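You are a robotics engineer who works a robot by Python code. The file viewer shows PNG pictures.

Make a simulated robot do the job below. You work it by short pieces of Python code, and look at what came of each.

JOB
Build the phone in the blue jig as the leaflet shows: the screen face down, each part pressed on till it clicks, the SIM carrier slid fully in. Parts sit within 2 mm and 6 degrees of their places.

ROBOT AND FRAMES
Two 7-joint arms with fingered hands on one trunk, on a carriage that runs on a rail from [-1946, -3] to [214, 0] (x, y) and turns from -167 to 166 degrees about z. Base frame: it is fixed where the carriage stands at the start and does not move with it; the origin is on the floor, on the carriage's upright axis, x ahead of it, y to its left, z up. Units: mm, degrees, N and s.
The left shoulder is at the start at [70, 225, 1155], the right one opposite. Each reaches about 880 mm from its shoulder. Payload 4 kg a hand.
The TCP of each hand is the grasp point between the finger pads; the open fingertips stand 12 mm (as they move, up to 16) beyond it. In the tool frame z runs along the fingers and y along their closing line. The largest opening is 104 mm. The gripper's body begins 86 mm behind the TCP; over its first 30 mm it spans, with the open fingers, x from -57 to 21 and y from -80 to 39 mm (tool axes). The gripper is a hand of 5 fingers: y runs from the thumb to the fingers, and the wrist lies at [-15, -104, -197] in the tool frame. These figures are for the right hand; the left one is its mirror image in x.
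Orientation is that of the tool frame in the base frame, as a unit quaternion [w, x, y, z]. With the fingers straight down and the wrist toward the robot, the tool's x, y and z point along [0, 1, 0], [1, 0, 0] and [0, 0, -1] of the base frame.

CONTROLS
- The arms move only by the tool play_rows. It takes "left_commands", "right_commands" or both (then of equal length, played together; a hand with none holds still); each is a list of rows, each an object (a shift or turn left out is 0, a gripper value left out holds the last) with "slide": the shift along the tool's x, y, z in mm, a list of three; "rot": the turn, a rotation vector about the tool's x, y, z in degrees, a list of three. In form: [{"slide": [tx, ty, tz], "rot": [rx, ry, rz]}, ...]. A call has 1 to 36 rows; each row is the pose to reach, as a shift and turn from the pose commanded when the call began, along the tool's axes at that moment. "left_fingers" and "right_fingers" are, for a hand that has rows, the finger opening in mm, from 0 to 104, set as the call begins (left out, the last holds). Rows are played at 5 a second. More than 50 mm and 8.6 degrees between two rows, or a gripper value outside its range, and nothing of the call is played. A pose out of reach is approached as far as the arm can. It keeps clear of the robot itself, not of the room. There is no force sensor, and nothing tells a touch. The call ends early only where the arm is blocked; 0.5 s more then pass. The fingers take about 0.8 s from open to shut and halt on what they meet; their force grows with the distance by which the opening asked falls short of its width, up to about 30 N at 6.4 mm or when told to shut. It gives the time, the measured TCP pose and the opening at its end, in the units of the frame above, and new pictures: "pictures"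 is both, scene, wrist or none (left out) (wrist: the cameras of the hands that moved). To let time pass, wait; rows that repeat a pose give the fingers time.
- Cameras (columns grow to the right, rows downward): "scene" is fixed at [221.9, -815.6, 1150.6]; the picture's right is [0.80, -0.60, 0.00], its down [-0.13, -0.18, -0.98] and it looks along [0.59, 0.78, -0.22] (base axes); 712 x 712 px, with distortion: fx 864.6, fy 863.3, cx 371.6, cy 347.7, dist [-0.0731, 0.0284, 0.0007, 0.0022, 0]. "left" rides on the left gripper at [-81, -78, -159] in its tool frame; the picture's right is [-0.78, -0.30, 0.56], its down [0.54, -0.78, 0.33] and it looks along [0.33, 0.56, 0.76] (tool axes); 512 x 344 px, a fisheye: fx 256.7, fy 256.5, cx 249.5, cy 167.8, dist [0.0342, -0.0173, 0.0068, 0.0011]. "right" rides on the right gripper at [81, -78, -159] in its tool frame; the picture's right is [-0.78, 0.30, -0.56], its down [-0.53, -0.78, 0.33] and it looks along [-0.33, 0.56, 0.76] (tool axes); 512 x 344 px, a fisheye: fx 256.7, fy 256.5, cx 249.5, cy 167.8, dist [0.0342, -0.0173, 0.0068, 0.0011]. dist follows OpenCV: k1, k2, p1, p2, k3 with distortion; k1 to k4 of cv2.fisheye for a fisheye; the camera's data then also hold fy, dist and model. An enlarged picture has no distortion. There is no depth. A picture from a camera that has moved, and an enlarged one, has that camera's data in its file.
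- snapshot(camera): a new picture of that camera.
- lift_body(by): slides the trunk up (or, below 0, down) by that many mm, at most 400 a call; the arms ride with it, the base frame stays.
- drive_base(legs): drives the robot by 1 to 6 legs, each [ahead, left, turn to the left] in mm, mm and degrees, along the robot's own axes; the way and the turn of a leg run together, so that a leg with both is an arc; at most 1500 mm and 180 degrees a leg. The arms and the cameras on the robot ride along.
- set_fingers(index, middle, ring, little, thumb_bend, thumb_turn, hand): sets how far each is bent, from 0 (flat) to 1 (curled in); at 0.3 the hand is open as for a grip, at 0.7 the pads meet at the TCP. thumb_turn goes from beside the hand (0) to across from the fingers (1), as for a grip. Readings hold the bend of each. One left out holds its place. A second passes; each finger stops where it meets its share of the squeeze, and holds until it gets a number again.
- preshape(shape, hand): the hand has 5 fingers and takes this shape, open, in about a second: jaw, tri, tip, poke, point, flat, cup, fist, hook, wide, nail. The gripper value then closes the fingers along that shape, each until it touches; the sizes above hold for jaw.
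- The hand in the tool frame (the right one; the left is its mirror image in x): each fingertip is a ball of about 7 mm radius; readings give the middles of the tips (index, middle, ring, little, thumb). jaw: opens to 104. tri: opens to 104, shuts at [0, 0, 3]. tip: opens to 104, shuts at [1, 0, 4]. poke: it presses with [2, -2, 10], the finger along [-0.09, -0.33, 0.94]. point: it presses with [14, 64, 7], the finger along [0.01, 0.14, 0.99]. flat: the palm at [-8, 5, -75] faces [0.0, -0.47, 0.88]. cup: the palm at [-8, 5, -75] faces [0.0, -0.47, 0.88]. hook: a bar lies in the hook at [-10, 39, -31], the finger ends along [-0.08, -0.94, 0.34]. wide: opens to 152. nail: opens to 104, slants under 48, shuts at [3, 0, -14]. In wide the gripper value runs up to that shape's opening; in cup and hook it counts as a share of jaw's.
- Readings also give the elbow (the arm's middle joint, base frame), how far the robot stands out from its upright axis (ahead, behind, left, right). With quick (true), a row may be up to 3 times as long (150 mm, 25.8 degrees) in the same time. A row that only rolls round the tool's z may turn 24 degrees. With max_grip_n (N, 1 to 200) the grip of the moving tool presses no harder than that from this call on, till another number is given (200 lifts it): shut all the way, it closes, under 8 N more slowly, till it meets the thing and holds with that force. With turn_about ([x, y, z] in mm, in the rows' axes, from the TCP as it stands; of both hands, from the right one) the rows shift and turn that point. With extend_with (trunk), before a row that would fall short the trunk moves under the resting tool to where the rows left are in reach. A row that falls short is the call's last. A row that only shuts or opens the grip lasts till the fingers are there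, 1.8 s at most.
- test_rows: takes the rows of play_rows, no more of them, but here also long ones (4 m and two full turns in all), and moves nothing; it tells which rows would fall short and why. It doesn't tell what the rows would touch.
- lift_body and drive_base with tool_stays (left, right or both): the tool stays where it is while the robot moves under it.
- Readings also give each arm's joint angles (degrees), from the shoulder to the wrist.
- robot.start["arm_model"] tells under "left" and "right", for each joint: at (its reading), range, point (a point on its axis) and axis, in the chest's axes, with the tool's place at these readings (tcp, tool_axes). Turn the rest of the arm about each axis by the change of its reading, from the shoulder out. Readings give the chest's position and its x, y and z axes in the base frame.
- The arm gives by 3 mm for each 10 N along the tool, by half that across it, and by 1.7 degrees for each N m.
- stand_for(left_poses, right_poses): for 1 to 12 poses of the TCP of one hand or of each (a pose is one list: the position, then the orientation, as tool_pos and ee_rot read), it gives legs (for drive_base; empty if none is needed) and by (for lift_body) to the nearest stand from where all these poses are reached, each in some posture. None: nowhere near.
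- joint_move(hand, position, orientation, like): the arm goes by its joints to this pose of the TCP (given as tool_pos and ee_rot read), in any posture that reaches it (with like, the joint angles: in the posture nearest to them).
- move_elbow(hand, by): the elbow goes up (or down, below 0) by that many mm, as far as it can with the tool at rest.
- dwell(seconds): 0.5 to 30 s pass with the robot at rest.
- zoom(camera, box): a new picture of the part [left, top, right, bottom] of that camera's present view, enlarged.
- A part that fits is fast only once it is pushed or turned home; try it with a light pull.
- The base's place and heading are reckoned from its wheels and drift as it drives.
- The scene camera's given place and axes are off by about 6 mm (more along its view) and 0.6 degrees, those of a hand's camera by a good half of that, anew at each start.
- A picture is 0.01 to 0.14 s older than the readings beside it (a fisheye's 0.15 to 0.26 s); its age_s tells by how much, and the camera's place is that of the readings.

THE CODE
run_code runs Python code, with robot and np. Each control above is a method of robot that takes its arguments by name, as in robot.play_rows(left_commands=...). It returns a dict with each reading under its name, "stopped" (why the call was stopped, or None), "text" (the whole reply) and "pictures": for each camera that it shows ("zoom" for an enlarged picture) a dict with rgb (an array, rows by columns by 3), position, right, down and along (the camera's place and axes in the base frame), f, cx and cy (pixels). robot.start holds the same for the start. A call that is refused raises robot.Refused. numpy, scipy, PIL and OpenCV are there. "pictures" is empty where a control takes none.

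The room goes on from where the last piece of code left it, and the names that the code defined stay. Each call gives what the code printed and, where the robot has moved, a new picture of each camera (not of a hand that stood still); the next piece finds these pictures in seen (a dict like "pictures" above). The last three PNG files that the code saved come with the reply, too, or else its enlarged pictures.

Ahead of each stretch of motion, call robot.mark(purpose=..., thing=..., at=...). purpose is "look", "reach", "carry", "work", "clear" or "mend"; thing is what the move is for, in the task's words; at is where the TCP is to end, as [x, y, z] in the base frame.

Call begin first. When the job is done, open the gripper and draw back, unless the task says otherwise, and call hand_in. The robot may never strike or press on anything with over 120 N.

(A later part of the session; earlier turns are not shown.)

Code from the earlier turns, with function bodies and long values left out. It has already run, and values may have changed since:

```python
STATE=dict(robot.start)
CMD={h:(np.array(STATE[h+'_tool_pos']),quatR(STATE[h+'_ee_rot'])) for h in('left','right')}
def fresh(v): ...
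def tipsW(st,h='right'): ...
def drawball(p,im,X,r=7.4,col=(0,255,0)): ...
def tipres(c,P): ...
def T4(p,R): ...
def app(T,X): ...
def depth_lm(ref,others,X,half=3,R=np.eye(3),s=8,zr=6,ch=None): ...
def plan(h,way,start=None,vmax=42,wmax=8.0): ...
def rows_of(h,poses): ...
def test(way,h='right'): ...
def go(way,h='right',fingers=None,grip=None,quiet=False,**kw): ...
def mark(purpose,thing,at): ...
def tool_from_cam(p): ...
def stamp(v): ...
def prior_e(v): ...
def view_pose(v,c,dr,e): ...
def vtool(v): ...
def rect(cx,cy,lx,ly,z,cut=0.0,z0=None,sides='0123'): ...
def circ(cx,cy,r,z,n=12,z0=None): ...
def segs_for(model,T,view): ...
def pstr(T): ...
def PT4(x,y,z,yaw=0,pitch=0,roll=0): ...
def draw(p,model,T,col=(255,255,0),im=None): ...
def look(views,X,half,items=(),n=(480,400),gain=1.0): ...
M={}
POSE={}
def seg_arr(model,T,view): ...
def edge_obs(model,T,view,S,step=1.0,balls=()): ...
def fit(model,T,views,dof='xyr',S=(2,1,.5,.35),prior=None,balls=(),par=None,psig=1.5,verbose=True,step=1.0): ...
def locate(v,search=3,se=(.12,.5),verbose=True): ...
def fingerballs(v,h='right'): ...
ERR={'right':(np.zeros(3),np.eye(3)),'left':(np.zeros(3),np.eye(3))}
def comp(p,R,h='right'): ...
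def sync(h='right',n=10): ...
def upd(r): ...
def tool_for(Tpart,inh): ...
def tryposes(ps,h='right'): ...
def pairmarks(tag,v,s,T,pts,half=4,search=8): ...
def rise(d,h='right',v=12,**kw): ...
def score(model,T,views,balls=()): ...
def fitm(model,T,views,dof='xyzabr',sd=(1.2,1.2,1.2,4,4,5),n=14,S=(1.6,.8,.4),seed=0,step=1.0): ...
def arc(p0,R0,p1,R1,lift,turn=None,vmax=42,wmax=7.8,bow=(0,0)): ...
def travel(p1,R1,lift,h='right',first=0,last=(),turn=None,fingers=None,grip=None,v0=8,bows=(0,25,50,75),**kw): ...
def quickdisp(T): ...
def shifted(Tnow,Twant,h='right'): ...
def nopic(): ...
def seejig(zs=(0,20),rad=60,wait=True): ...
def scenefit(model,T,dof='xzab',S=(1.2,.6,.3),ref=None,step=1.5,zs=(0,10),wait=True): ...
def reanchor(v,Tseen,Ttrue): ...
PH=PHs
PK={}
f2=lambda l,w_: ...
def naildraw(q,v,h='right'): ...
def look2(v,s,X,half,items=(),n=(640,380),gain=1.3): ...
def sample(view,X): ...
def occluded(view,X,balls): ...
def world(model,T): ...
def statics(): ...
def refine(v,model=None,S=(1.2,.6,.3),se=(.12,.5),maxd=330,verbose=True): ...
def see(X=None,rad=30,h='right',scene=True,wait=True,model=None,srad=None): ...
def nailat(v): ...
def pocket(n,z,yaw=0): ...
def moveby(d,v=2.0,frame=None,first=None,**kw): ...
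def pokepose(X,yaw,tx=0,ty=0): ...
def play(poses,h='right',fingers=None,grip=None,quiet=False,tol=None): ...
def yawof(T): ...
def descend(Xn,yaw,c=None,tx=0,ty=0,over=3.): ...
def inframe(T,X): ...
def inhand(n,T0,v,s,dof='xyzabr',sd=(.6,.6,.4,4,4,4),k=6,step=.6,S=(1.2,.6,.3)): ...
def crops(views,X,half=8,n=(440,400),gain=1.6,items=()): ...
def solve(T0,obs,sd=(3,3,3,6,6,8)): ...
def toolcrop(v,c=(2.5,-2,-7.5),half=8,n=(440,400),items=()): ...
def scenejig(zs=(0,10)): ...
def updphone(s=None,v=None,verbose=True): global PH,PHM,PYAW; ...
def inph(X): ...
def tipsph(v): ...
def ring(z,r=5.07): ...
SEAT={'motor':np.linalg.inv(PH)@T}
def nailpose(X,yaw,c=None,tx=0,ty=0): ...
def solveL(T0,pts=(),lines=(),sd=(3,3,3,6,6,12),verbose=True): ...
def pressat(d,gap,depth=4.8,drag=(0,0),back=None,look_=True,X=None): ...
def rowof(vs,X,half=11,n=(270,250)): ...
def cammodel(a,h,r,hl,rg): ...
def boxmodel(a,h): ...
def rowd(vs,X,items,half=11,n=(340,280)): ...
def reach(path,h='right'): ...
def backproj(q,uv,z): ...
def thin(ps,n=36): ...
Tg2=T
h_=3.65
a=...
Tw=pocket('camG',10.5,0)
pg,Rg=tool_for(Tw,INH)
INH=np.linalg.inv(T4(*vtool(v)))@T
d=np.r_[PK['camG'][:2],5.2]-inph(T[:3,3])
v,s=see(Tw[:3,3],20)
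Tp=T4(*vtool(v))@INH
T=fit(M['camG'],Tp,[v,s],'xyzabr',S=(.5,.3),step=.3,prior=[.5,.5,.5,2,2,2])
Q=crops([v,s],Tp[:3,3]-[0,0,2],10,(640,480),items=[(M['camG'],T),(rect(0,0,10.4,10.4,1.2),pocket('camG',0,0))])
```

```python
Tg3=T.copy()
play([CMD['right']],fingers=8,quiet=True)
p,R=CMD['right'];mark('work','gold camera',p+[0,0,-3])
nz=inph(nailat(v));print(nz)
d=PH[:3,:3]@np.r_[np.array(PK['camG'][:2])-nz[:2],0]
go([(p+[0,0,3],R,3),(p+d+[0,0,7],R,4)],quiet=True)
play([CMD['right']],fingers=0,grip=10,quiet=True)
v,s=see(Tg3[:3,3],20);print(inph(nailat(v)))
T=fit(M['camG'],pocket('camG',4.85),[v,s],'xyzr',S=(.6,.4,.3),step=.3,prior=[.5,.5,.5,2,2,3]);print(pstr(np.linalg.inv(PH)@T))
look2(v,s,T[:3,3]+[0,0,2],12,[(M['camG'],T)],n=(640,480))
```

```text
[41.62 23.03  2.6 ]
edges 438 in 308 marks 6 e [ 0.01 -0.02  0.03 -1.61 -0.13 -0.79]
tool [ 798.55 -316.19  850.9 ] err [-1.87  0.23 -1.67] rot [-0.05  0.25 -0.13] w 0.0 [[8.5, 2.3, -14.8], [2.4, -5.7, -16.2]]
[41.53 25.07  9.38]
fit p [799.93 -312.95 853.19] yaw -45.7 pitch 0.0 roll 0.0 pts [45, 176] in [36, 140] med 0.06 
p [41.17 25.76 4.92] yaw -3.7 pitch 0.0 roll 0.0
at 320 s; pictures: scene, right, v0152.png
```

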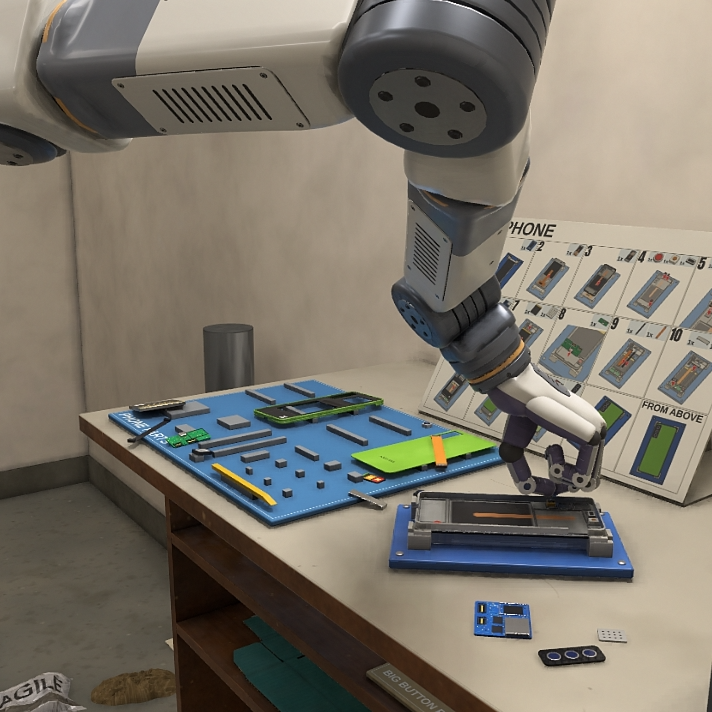

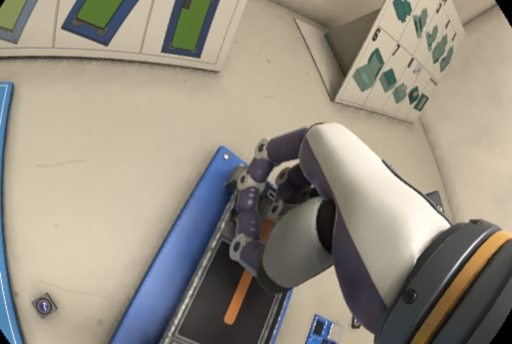

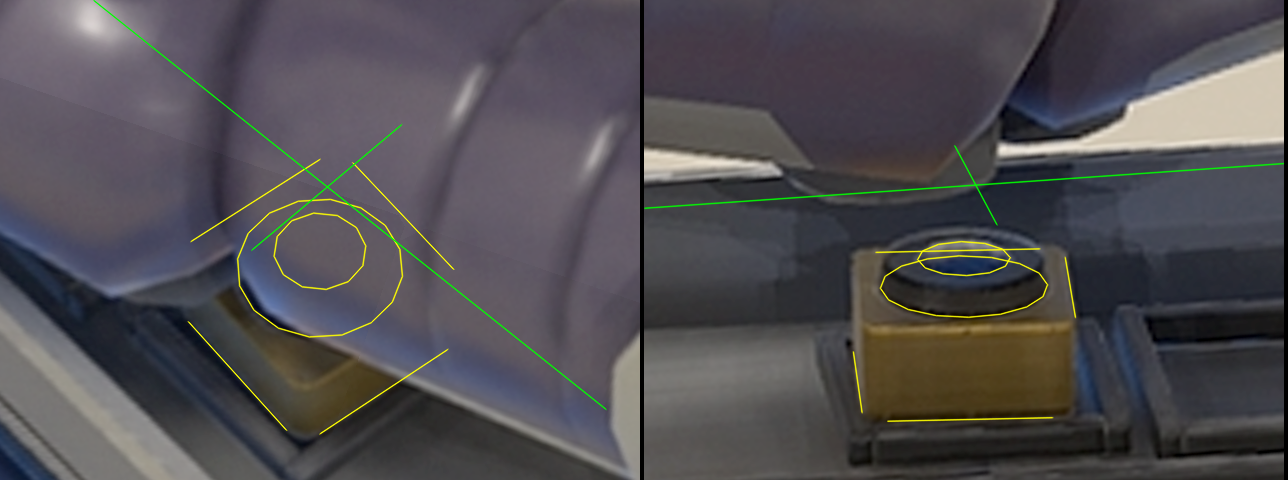

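```python
Tg3=T.copy()
vp,sp=pressat([2.5,1.0],3.5,7.0,(0,0),back=12,X=Tg3[:3,3])
sj=updphone()
v,s=see(Tg3[:3,3]+[0,0,4],22)
T=fitm(M['camG'],pocket('camG',4.2),[v,s],'xyzr',sd=(.3,.3,.6,0,0,2),n=8,S=(.6,.4,.3),step=.3);print(pstr(np.linalg.inv(PH)@T))
Q=crops([vp,sp,v,s],Tg3[:3,3],10,(340,320),items=[(M['camG'],pocket('camG',3.65))])
```

```text
edges 429 in 272 marks 7 e [ 0.01 -0.   -0.04 -0.7  -1.23 -0.96]
tool [ 802.36 -317.57  844.54] err [-0.59 -0.22  2.47] rot [ 0.02  0.13 -0.16] w 0.0 [[4.1, 4.0, -13.7], [2.4, -5.7, -16.2]]
phone moved p [-0.79 -0.48 0.00] yaw -0.0 pitch 0.0 roll 0.0 | from first p [-0.10 0.03 0.00] yaw -0.0 pitch 0.0 roll 0.0
edges 487 in 304 marks 6 e [-0.01 -0.04  0.04 -0.86 -0.54 -0.56]
tool [ 801.89 -316.97  860.6 ] err [-1.06  0.38 -0.47] rot [-0.03  0.24 -0.12] w 0.0 [[4.1, 4.0, -13.7], [2.4, -5.7, -16.2]]
scores [73, 72, 71, 69, 69]
fit p [799.41 -312.97 852.23] yaw -44.5 pitch 0.0 roll 0.0 pts [164, 175] in [117, 111] med 0.07 
p [41.57 25.89 3.96] yaw -2.5 pitch 0.0 roll 0.0
at 325 s; pictures: scene, right, v0153.png
```

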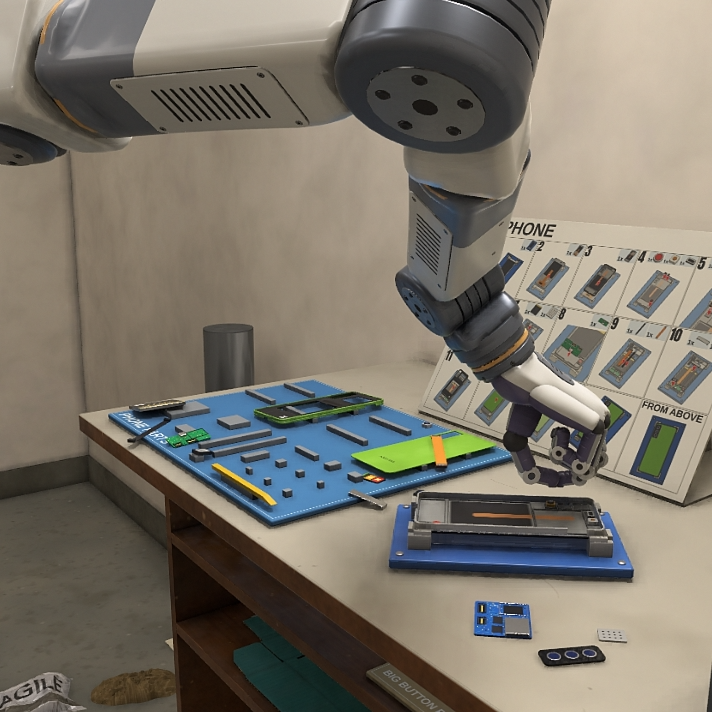

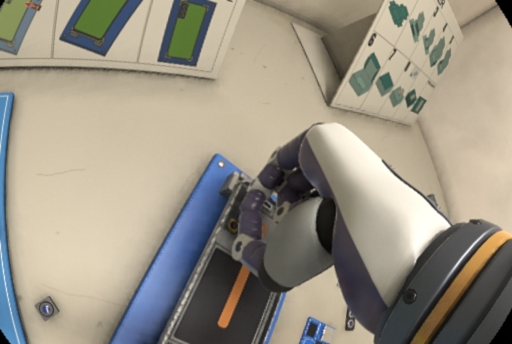

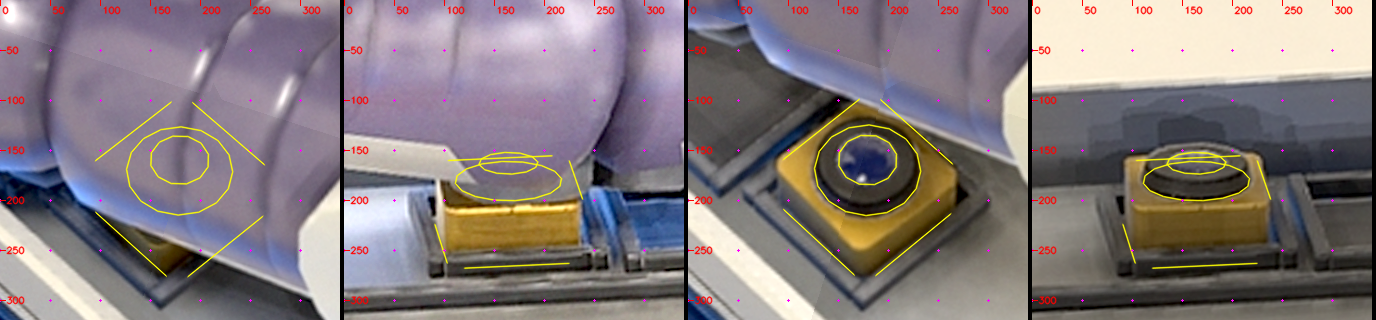

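```python
SEAT['camG']=np.linalg.inv(PH)@T
Tc=POSE['camS'];yn=93.4;Xn=np.r_[Tc[:2,3],Tc[2,3]-1.6];pn,Rn=nailpose(Xn,yn)
mark('reach','silver camera',pn)
ERR['right']=(np.array([-0.5,0,-0.9]),np.eye(3))
travel(*comp(pn+[0,0,20],Rn),890,last=[comp(pn+[0,0,9],Rn)+(5.5,)],fingers=10,grip=3)
v,s=see(Tc[:3,3],26);print(nailat(v))
T=fit(M['camS'],Tc,[v,s],'xyr',S=(.8,.5,.3),step=.4)
look2(v,s,T[:3,3]+[0,0,4],20,[(M['camS'],T)],n=(640,480))
```

```text
t 329.8 right at [914.   -3.2 832.2] err [ 0.15  0.55 -1.16] rot err [-0.23 -0.01  0.15] w 9.6 tips [2.9, 12.3, -12.5] [2.4, -13.0, -15.0]
edges 512 in 439 marks 9 e [ 0.02 -0.13 -0.02  0.99  0.26 -0.26]
tool [914.5   -3.25 831.79] err [ 0.65  0.5  -1.57] rot [-0.23 -0.16  0.07] w 9.6 [[2.9, 12.3, -12.5], [2.4, -13.0, -15.0]]
[911.73  -3.99 838.48]
fit p [910.60 -4.44 831.76] yaw 4.3 pitch 0.0 roll 0.0 pts [100, 163] in [67, 132] med 0.07
at 330 s; pictures: scene, right, v0154.png
```

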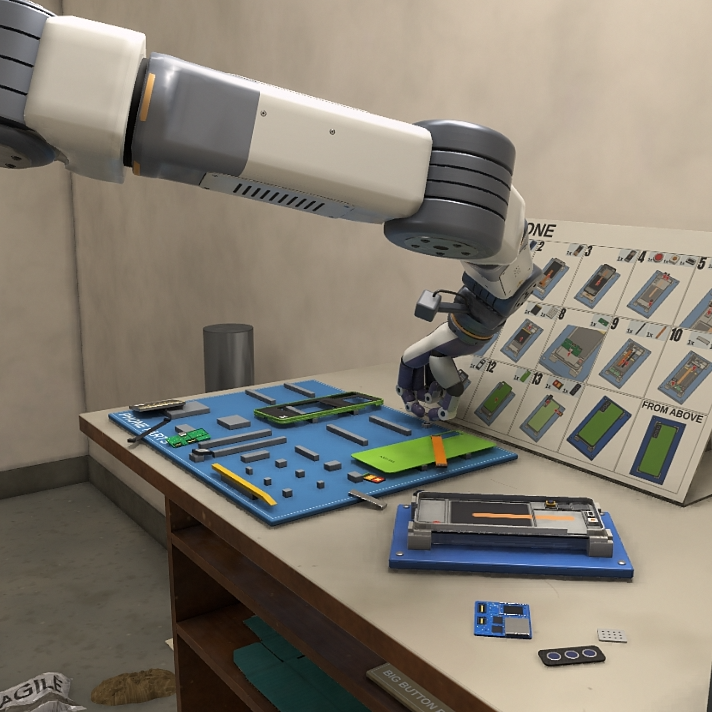

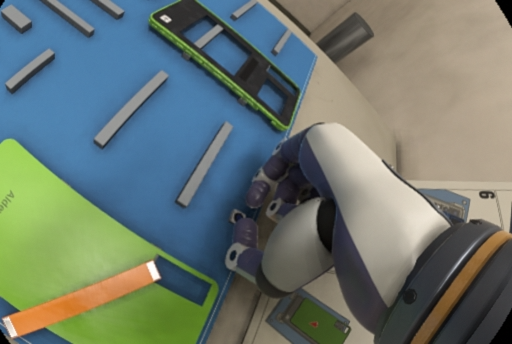

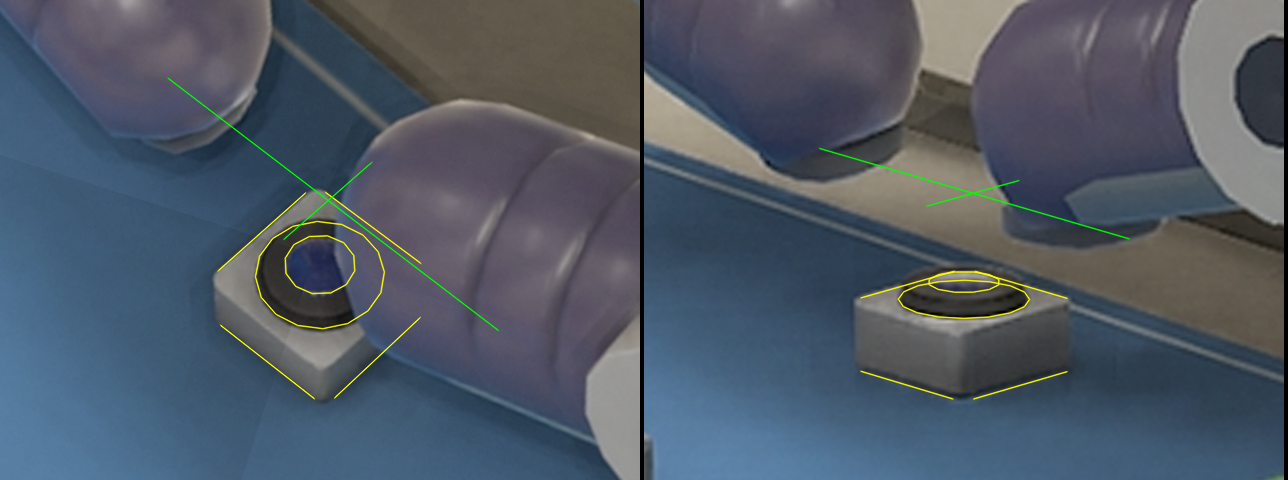

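```python
POSE['camS']=T;Tc=T
def fitlevel(model,T0,views,sd=(.8,.8,.5,3),n=14,S=(.8,.5,.3),step=.4):
    T=fitm(model,T0,views,'xyzr',sd=(sd[0],sd[1],sd[2],0,0,sd[3]),n=n,S=S,step=step)
    return fit(model,T,views,'xyzabr',S=(.35,.3),step=step,prior=[.5,.5,.5,1.5,1.5,2])
Xn=np.r_[Tc[:2,3],Tc[2,3]-1.5];yn=94
descend(Xn,yn)
play([CMD['right']],fingers=0,grip=3,quiet=True)
v,s=see(Tc[:3,3],20);print(nailat(v))
T=fitlevel(M['camS'],Tc,[v,s]);INH=np.linalg.inv(T4(*vtool(v)))@T;print(pstr(INH))
Q=crops([v,s],Tc[:3,3],11,(640,480),items=[(M['camS'],T)])
```

```text
edges 469 in 391 marks 9 e [ 0.04 -0.08 -0.03  0.14 -0.02 -0.41]
tool [913.7   -4.08 823.72] err [ 0.99  0.06 -1.41] rot [ 0.22 -0.21  0.03] w 5.1 [[4.3, 9.0, -12.3], [2.3, -11.3, -14.8]]
[910.94  -4.92 830.41]
scores [34, 32, 29, 29, 29]
fit p [911.20 -4.83 831.93] yaw 8.6 pitch 0.0 roll 0.0 pts [50, 64] in [33, 62] med 0.04 
fit p [911.13 -4.95 832.02] yaw 8.3 pitch -1.2 roll -0.5 pts [53, 65] in [34, 64] med 0.04 
p [2.61 -0.62 -8.31] yaw 175.6 pitch 1.1 roll 179.1
at 333 s; pictures: scene, right, v0155.png
```

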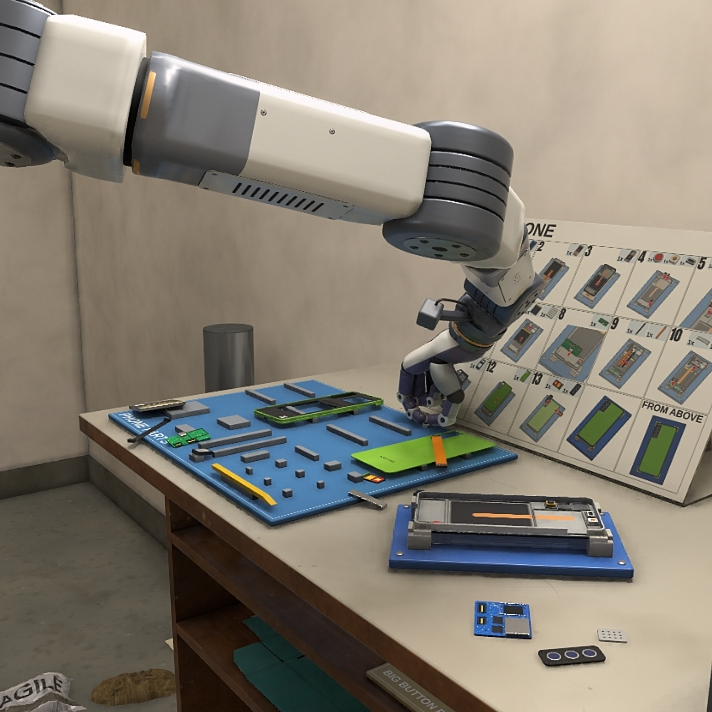

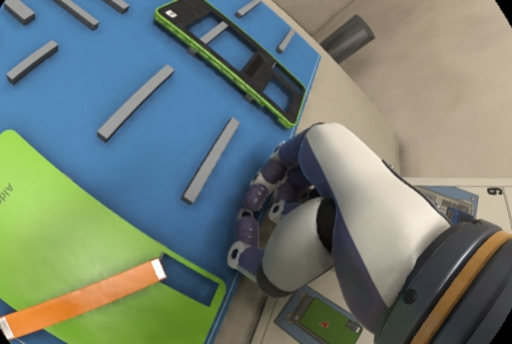

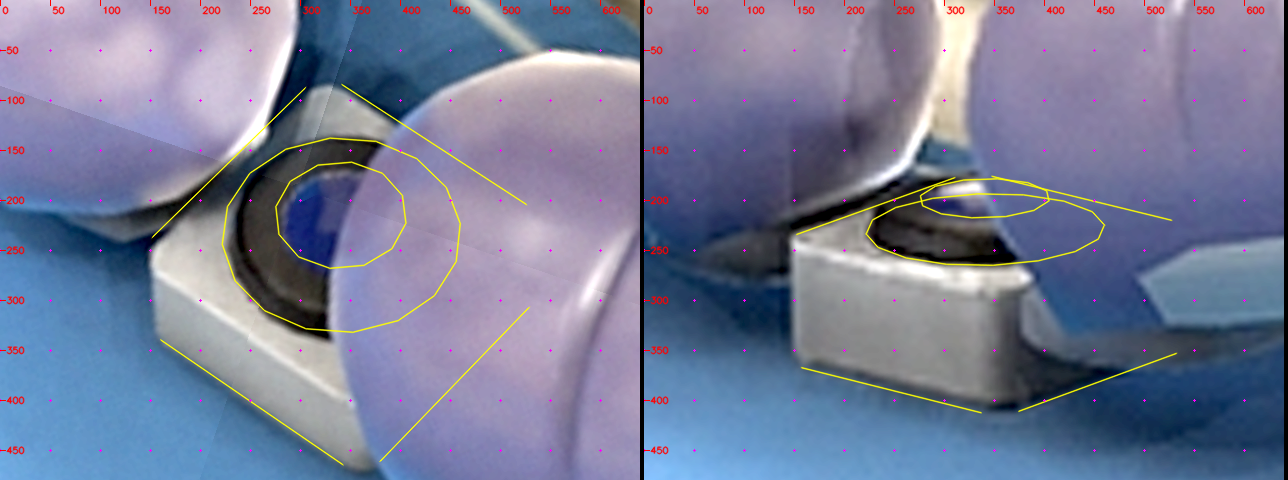

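```python
Tw=pocket('camS',12,90);pg,Rg=tool_for(Tw,INH);print(pg,yawof(T4(pg,Rg))-90)
mark('carry','silver camera',pg-[0,0,5])
ERR['right']=(np.array([-0.3,-0.3,-1.0]),np.eye(3))
travel(*comp(pg+[0,0,9],Rg),885,first=14,v0=5,last=[comp(pg,Rg)+(4.5,)],vmax=32)
v,s=see(Tw[:3,3],24)
Tp=T4(*vtool(v))@INH;print(pstr(np.linalg.inv(PH)@Tp))
T=fit(M['camS'],Tp@PT4(0,0,-.2),[v,s],'xyzabr',S=(.6,.4,.3),step=.3,prior=[.5,.5,.5,2,2,2]);print(pstr(np.linalg.inv(PH)@T))
Q=crops([v,s],Tp[:3,3]-[0,0,4],13,(640,560),items=[(M['camS'],T),(rect(0,0,10.8,10.8,1.2),pocket('camS',0,0))])
```

```text
[ 809.9  -319.15  851.91] -226.31735630070918
t 336.8 right at [ 811.3 -317.8  852.4] err [ 1.1   1.05 -0.51] rot err [0.01 0.03 0.12] w 5.1 tips [4.3, 9.0, -12.3] [3.6, -11.8, -15.0]
edges 889 in 601 marks 15 e [ 0.03 -0.01  0.   -0.25  0.52 -0.69]
tool [ 811.05 -317.65  851.6 ] err [ 0.84  1.19 -1.31] rot [-0.08  0.06  0.08] w 5.1 [[4.3, 9.0, -12.3], [3.6, -11.8, -15.0]]
p [53.91 27.72 11.69] yaw 90.1 pitch 0.1 roll -0.0
fit p [809.55 -320.47 860.24] yaw 47.3 pitch -2.3 roll 2.2 pts [69, 153] in [47, 103] med 0.07 
p [54.13 27.10 11.97] yaw 89.2 pitch -2.3 roll 2.2
at 337 s; pictures: scene, right, v0156.png
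```

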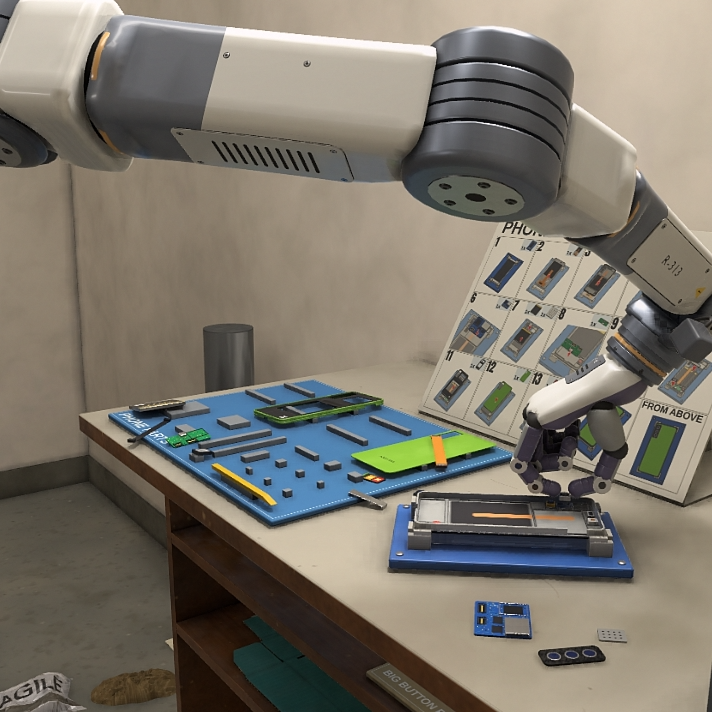

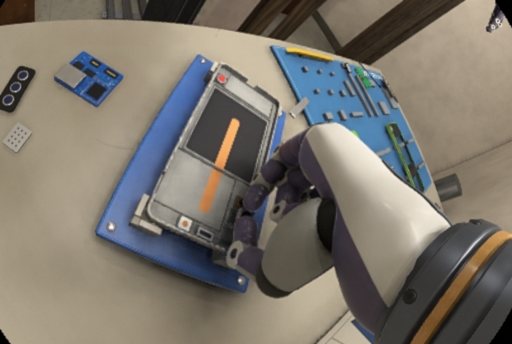

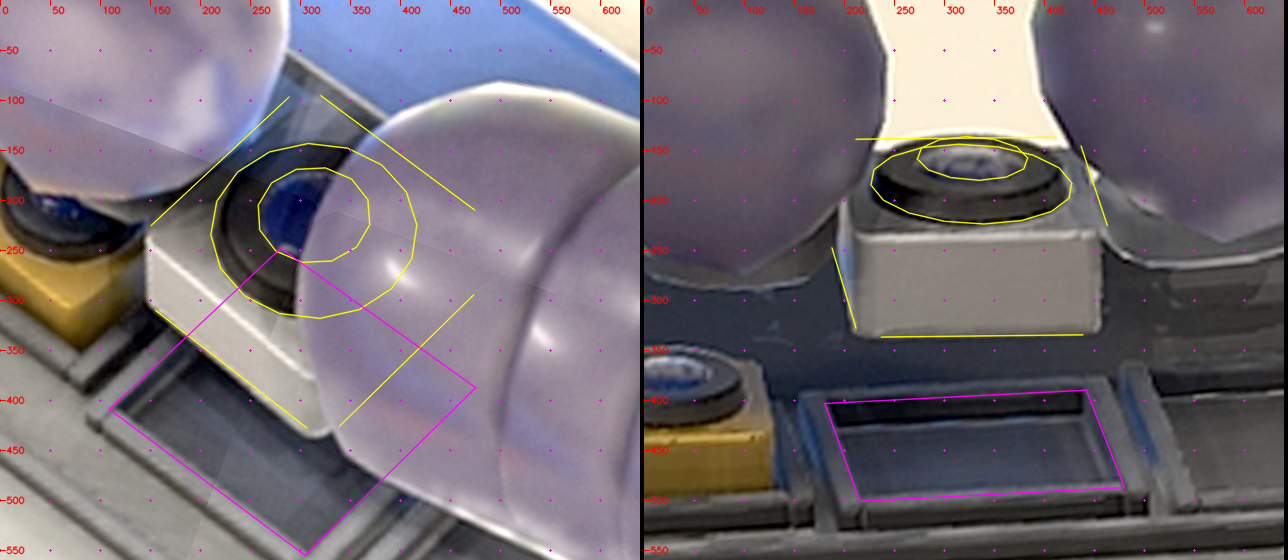

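```python
INH=np.linalg.inv(T4(*vtool(v)))@T
moveby([-0.05,-1.35,-4.6],v=1.5,first=-1.5)
v,s=see(Tw[:3,3],20)
Tp=T4(*vtool(v))@INH
T=fit(M['camS'],Tp,[v,s],'xyzabr',S=(.5,.3),step=.3,prior=[.5,.5,.5,2,2,2]);print(pstr(np.linalg.inv(PH)@Tp),pstr(np.linalg.inv(PH)@T))
Q=crops([v,s],Tp[:3,3]-[0,0,3],11,(640,480),items=[(M['camS'],T),(rect(0,0,12.4,12.4,1.2),pocket('camS',0,0))])
```

```text
edges 828 in 554 marks 15 e [ 0.02  0.01  0.01  0.06  0.66 -0.97]
tool [ 809.9  -319.17  847.63] err [ 0.64  0.65 -0.68] rot [-0.1   0.04  0.1 ] w 5.1 [[4.3, 9.0, -12.3], [3.6, -11.8, -15.0]]
fit p [808.47 -321.81 856.07] yaw 47.3 pitch -6.0 roll 1.7 pts [56, 155] in [32, 119] med 0.06 
p [54.29 25.22 8.00] yaw 89.3 pitch -2.3 roll 2.1 p [54.22 25.38 7.80] yaw 89.3 pitch -6.0 roll 1.7
at 339 s; pictures: scene, right, v0157.png
```

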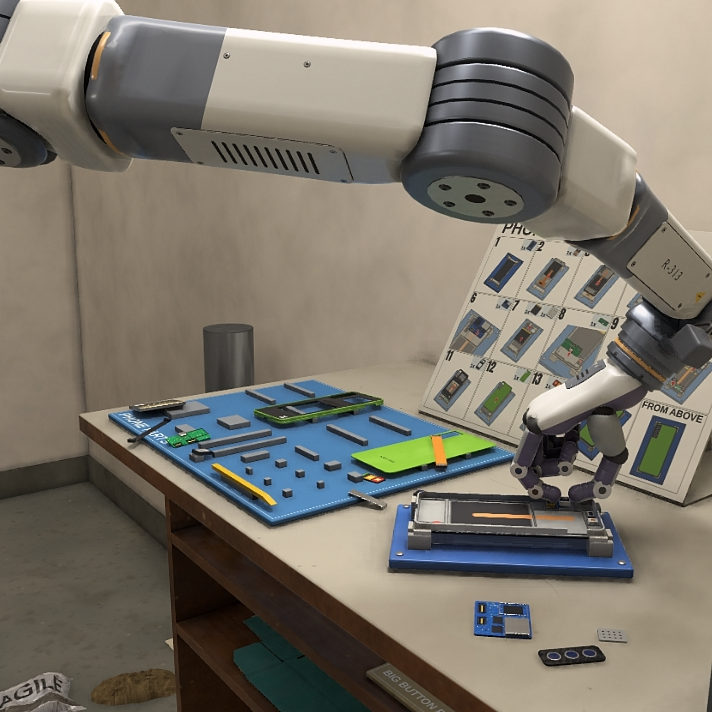

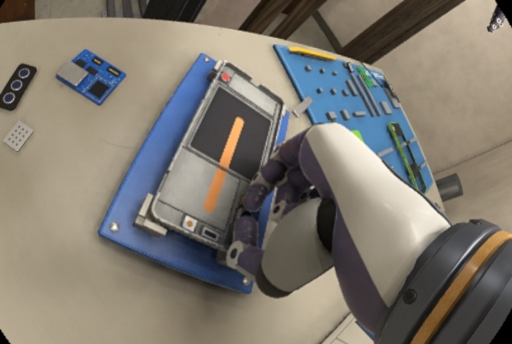

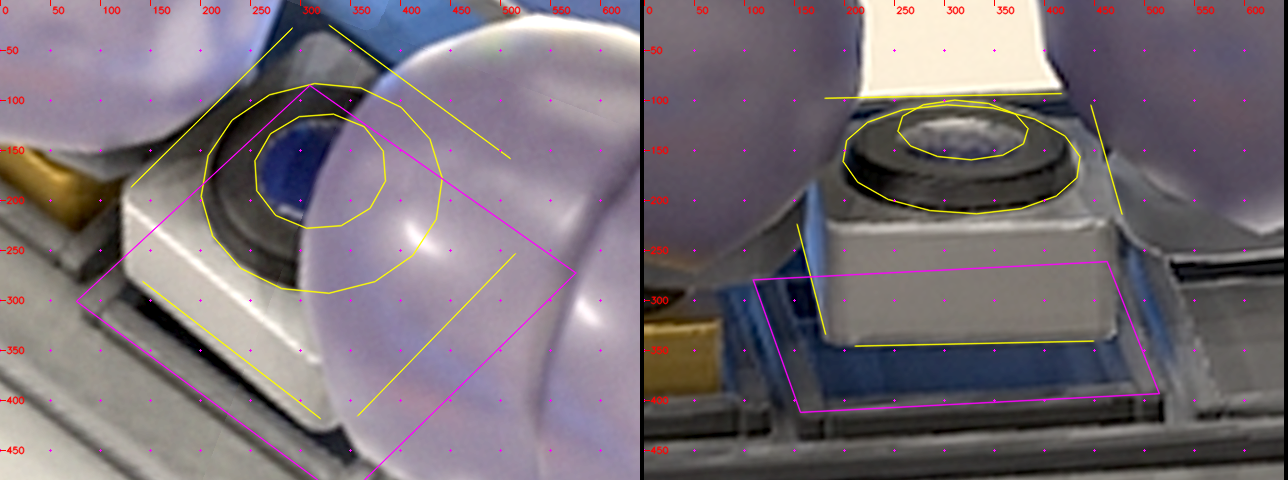

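```python
def thn(): f=STATE['right_fingertips'][4];return np.array([2.4,f[1]+1.8,-6.7])
moveby([-0.2,0.6,-0.5],v=1)
play([CMD['right']]*2,fingers=10,quiet=True)
Xl=app(PH,[PK['camS'][0],PK['camS'][1],6.9]);p,R=CMD['right']
pt=Xl+[0,0,3.5]-ERR['right'][1]@R@thn()-ERR['right'][0]
mark('work','silver camera',pt-[0,0,5])
go([(np.r_[p[:2],pt[2]],R,3),(pt,R,5)],quiet=True)
v,s=see(Xl,20);pp,RR=vtool(v);print(inph(pp+RR@thn()))
T=fit(M['camS'],pocket('camS',5.65),[v,s],'xyzr',S=(.7,.4,.3),step=.3,prior=[.5,.5,.5,2,2,3]);print(pstr(np.linalg.inv(PH)@T))
Q=crops([v,s],Xl,12,(640,480),items=[(M['camS'],T),(circ(0,0,4,0),T4(pp+RR@thn(),np.eye(3)))])
```

```text
edges 869 in 541 marks 13 e [ 0.07 -0.03 -0.04  0.81  0.24 -0.6 ]
tool [ 801.55 -311.23  851.72] err [ 0.35  0.43 -1.05] rot [-0.1   0.06  0.09] w 10.7 [[3.7, 13.0, -12.4], [3.3, -13.9, -15.3]]
[53.99 25.46 10.03]
fit p [808.74 -321.43 853.65] yaw -45.0 pitch 0.0 roll 0.0 pts [43, 218] in [43, 175] med 0.04 
p [54.17 25.85 5.38] yaw -3.0 pitch 0.0 roll 0.0
at 343 s; pictures: scene, right, v0158.png
```

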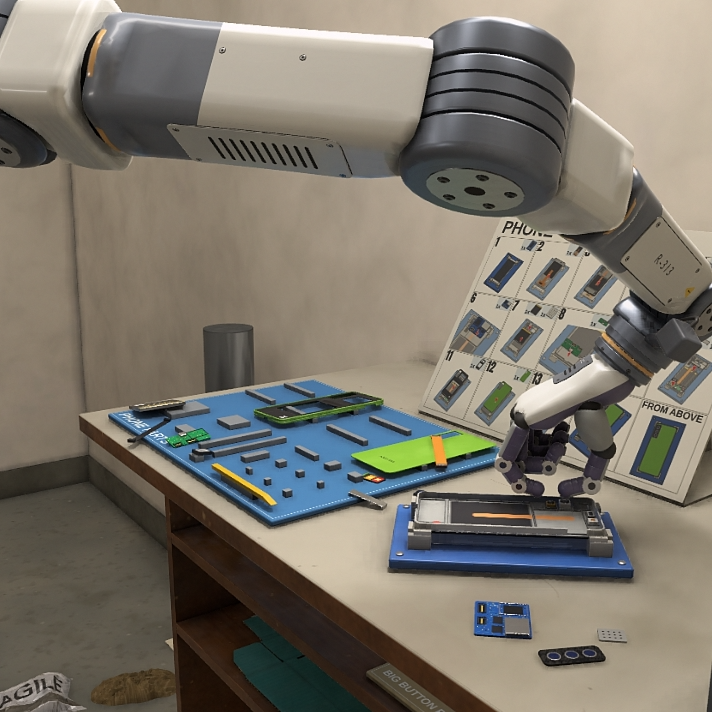

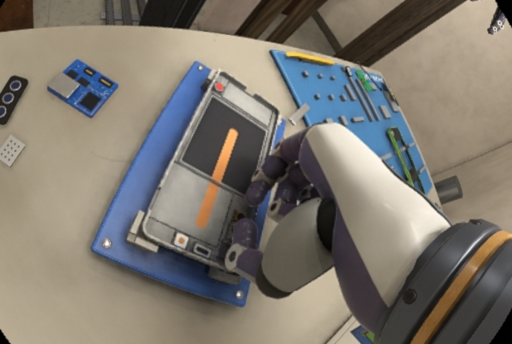

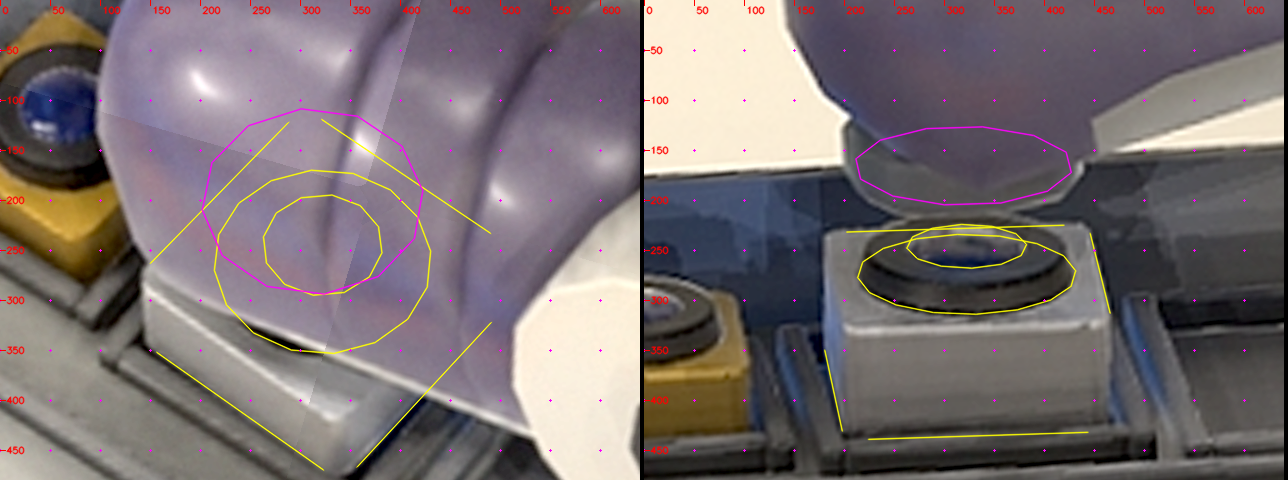

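```python
T1=T.copy()
vp,sp=pressat([0.1,0.4],3.0,6.0,(0,0),back=14,X=T1[:3,3])
sj=updphone()
v,s=see(T1[:3,3]+[0,0,4],22)
T=fitm(M['camS'],pocket('camS',4.8),[v,s],'xyzr',sd=(.3,.3,.6,0,0,2),n=8,S=(.6,.4,.3),step=.3);print(pstr(np.linalg.inv(PH)@T))
Q=crops([vp,sp,v,s],T1[:3,3],11,(340,320),items=[(M['camS'],pocket('camS',4.25))])
```

```text
edges 850 in 580 marks 15 e [ 0.01  0.03 -0.02  0.53  0.63 -1.02]
tool [ 802.51 -310.32  845.47] err [0.96 1.11 1.71] rot [-0.16 -0.06  0.06] w 10.5 [[3.7, 13.0, -12.4], [3.2, -12.5, -14.8]]
phone moved p [0.69 0.19 0.00] yaw 0.0 pitch 0.0 roll 0.0 | from first p [0.59 0.22 0.00] yaw -0.0 pitch 0.0 roll 0.0
edges 911 in 597 marks 13 e [ 0.02 -0.06 -0.09  0.04  0.7  -1.17]
tool [ 801.27 -310.6   861.84] err [-0.28  0.83 -1.93] rot [-0.08  0.04  0.06] w 11.0 [[3.7, 13.0, -12.4], [2.9, -12.4, -14.7]]
scores [79, 79, 78, 78, 78]
fit p [809.49 -321.56 852.55] yaw -44.1 pitch 0.0 roll 0.0 pts [176, 218] in [131, 159] med 0.06 
p [54.13 26.04 4.28] yaw -2.2 pitch 0.0 roll 0.0
at 347 s; pictures: scene, right, v0159.png
```

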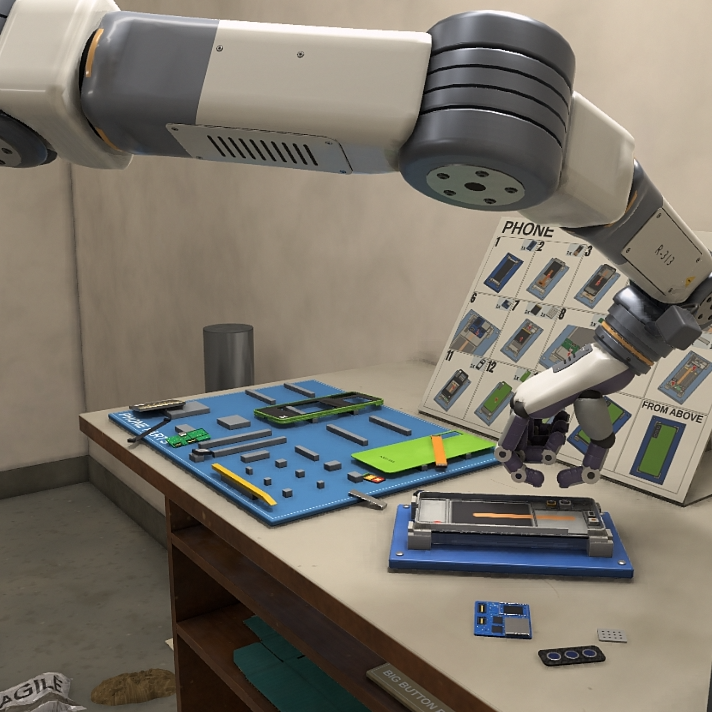

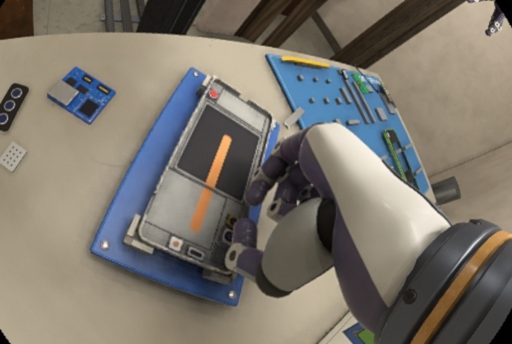

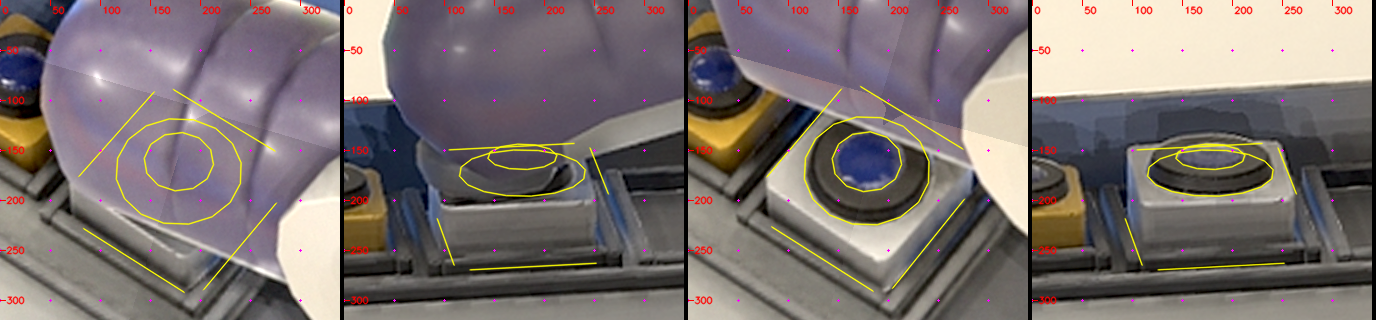

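```python
SEAT['camS']=np.linalg.inv(PH)@T
Tc=POSE['camK'];yn=22.3;Xn=np.r_[Tc[:2,3],Tc[2,3]-1.5];pn,Rn=nailpose(Xn,yn)
mark('reach','black camera',pn)
ERR['right']=(np.array([-0.3,0,-1.0]),np.eye(3))
travel(*comp(pn+[0,0,30],Rn),885,last=[comp(pn+[0,0,11],Rn)+(7,)],fingers=13,grip=3)
v,s=see(Tc[:3,3],30);print(nailat(v))
T=fitm(M['camK'],Tc,[v,s],'xyr',sd=(.6,.6,0,0,0,2),n=5,S=(.8,.5,.3),step=.4)
look2(v,s,T[:3,3]+[0,0,4],22,[(M['camK'],T)],n=(640,480))
```

```text
t 351.6 right at [ 766.8 -171.5  827.4] err [ 0.4   0.53 -0.27] rot err [0.06 0.1  0.03] w 12.0 tips [3.6, 13.4, -12.5] [2.2, -13.5, -14.8]
edges 523 in 399 marks 22 e [-0.01 -0.07 -0.   -0.81 -0.6  -0.48]
tool [ 765.7  -172.51  827.1 ] err [-0.71 -0.48 -0.57] rot [-0.07 -0.03 -0.03] w 12.0 [[3.6, 13.4, -12.5], [2.2, -13.5, -14.8]]
[ 764.08 -170.14  833.8 ]
scores [80, 79, 79, 79, 50]
fit p [764.67 -169.67 823.87] yaw 22.4 pitch 0.0 roll 0.0 pts [152, 152] in [117, 61] med 0.09
at 352 s; pictures: scene, right, v0160.png
```

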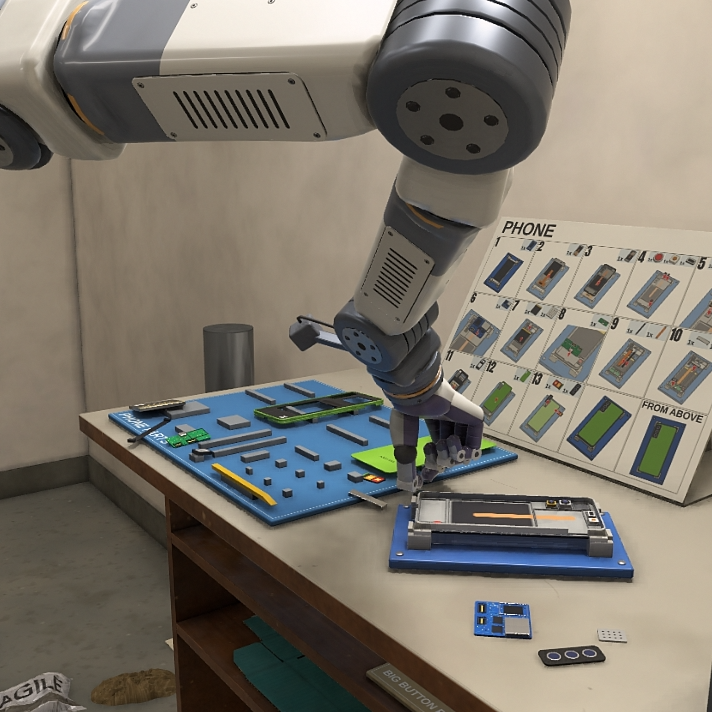

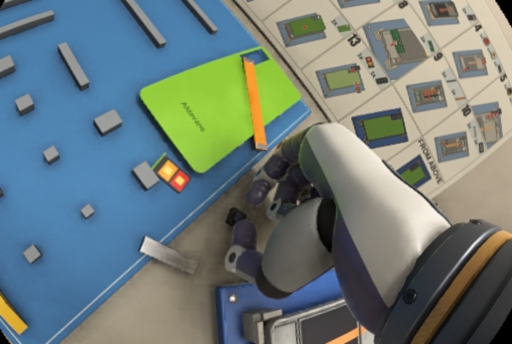

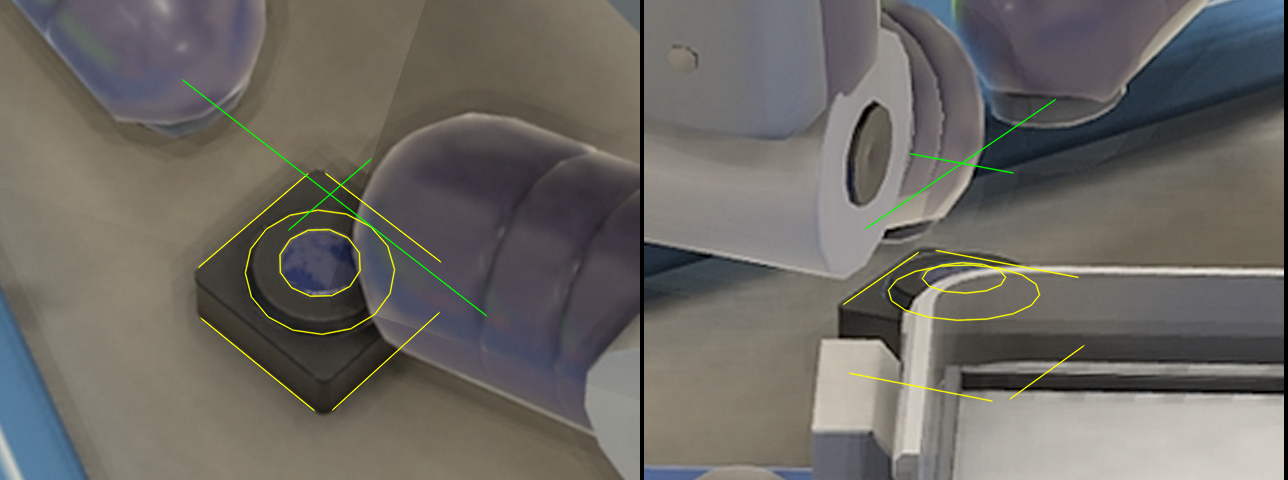

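```python
POSE['camK']=T;Tc=T
Xn=np.r_[Tc[:2,3],Tc[2,3]-1.7];yn=22.4
descend(Xn,yn)
play([CMD['right']],fingers=0,grip=3,quiet=True)
v,s=see(Tc[:3,3],20);print(nailat(v))
T=fitm(M['camK'],Tc,[v],'xyr',sd=(.8,.8,0,0,0,3),n=10,S=(.8,.5,.3),step=.4);INH=np.linalg.inv(T4(*vtool(v)))@T;print(pstr(INH))
Q=crops([v,s],Tc[:3,3],13,(640,480),items=[(M['camK'],T)])
```

```text
edges 417 in 331 marks 21 e [-0.04 -0.06 -0.04  0.18 -1.   -0.84]
tool [ 766.19 -172.56  814.96] err [-0.81 -1.01 -1.08] rot [-0.14 -0.06 -0.16] w 7.3 [[3.2, 10.2, -13.3], [2.8, -13.7, -15.0]]
[ 764.57 -170.19  821.66]
scores [35, 34, 34, 33, 31]
fit p [764.51 -169.73 823.87] yaw 21.1 pitch 0.0 roll 0.0 pts [110] in [91] med 0.05 
p [3.24 -0.48 -8.92] yaw 91.2 pitch 0.0 roll -179.9
at 355 s; pictures: scene, right, v0161.png
```

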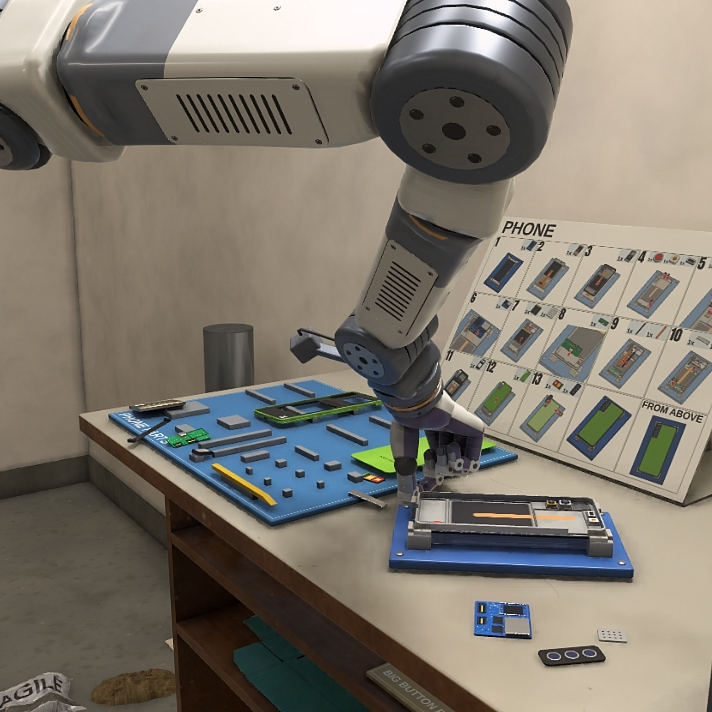

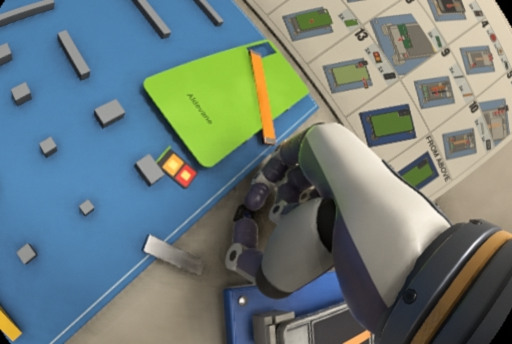

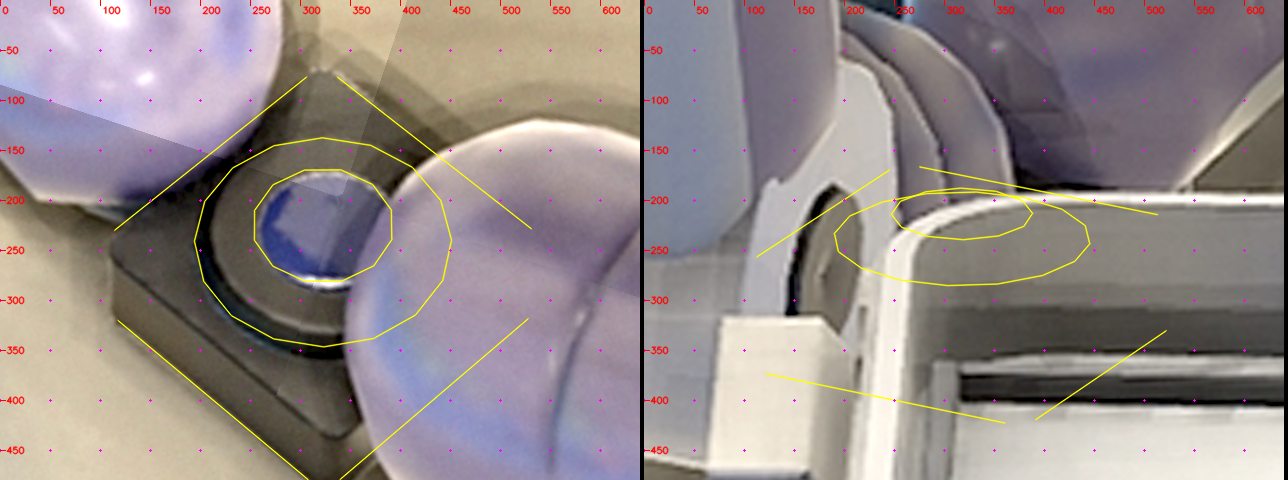

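```python
INH[:3,3]+=[0,-.4,0]
Tw=pocket('camK',13,0);pg,Rg=tool_for(Tw,INH);print(pg,yawof(T4(pg,Rg))-90)
mark('carry','black camera',pg-[0,0,5])
ERR['right']=(np.array([-0.9,0.3,-1.0]),np.eye(3))
p,R=CMD['right']
ps=plan('right',[(p+[0,0,8],R,4),(p+[0,0,36],R,14)]);ps+=arc(*ps[-1],*comp(pg+[0,0,9],Rg),880,vmax=32);ps+=plan('right',[comp(pg,Rg)+(4.5,)],start=ps[-1])
play(ps)
v,s=see(Tw[:3,3],24)
Tp=T4(*vtool(v))@INH;print(pstr(np.linalg.inv(PH)@Tp))
T=fit(M['camK'],Tp@PT4(0,0,-.2),[v,s],'xyzabr',S=(.8,.5,.3),step=.3,prior=[.5,.5,.5,1,1,2]);print(pstr(np.linalg.inv(PH)@T))
Q=crops([v,s],Tp[:3,3]-[0,0,5],15,(640,560),items=[(M['camK'],T),(rect(0,0,13.8,13.8,1.2),pocket('camK',0,0))])
```

```text
[ 818.97 -334.82  852.36] -40.75339006115557
t 358.6 right at [ 819.3 -336.1  852.7] err [-0.57 -0.98 -0.66] rot err [0.01 0.31 0.04] w 6.8 tips [4.4, 11.7, -12.2] [1.7, -12.3, -14.9]
edges 509 in 347 marks 6 e [ 0.03 -0.06 -0.03 -1.02  0.36 -0.37]
tool [ 818.62 -335.21  852.32] err [-1.25 -0.09 -1.03] rot [-0.02  0.3  -0.01] w 6.8 [[4.4, 11.7, -12.2], [1.7, -12.3, -14.9]]
p [69.13 25.27 12.96] yaw -0.0 pitch 0.2 roll -0.2
fit p [821.00 -332.31 860.97] yaw -34.6 pitch -3.9 roll 1.7 pts [129, 182] in [75, 108] med 0.10 
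p [69.87 25.75 12.70] yaw 7.3 pitch -3.9 roll 1.7
at 359 s; pictures: scene, right, v0162.png
```

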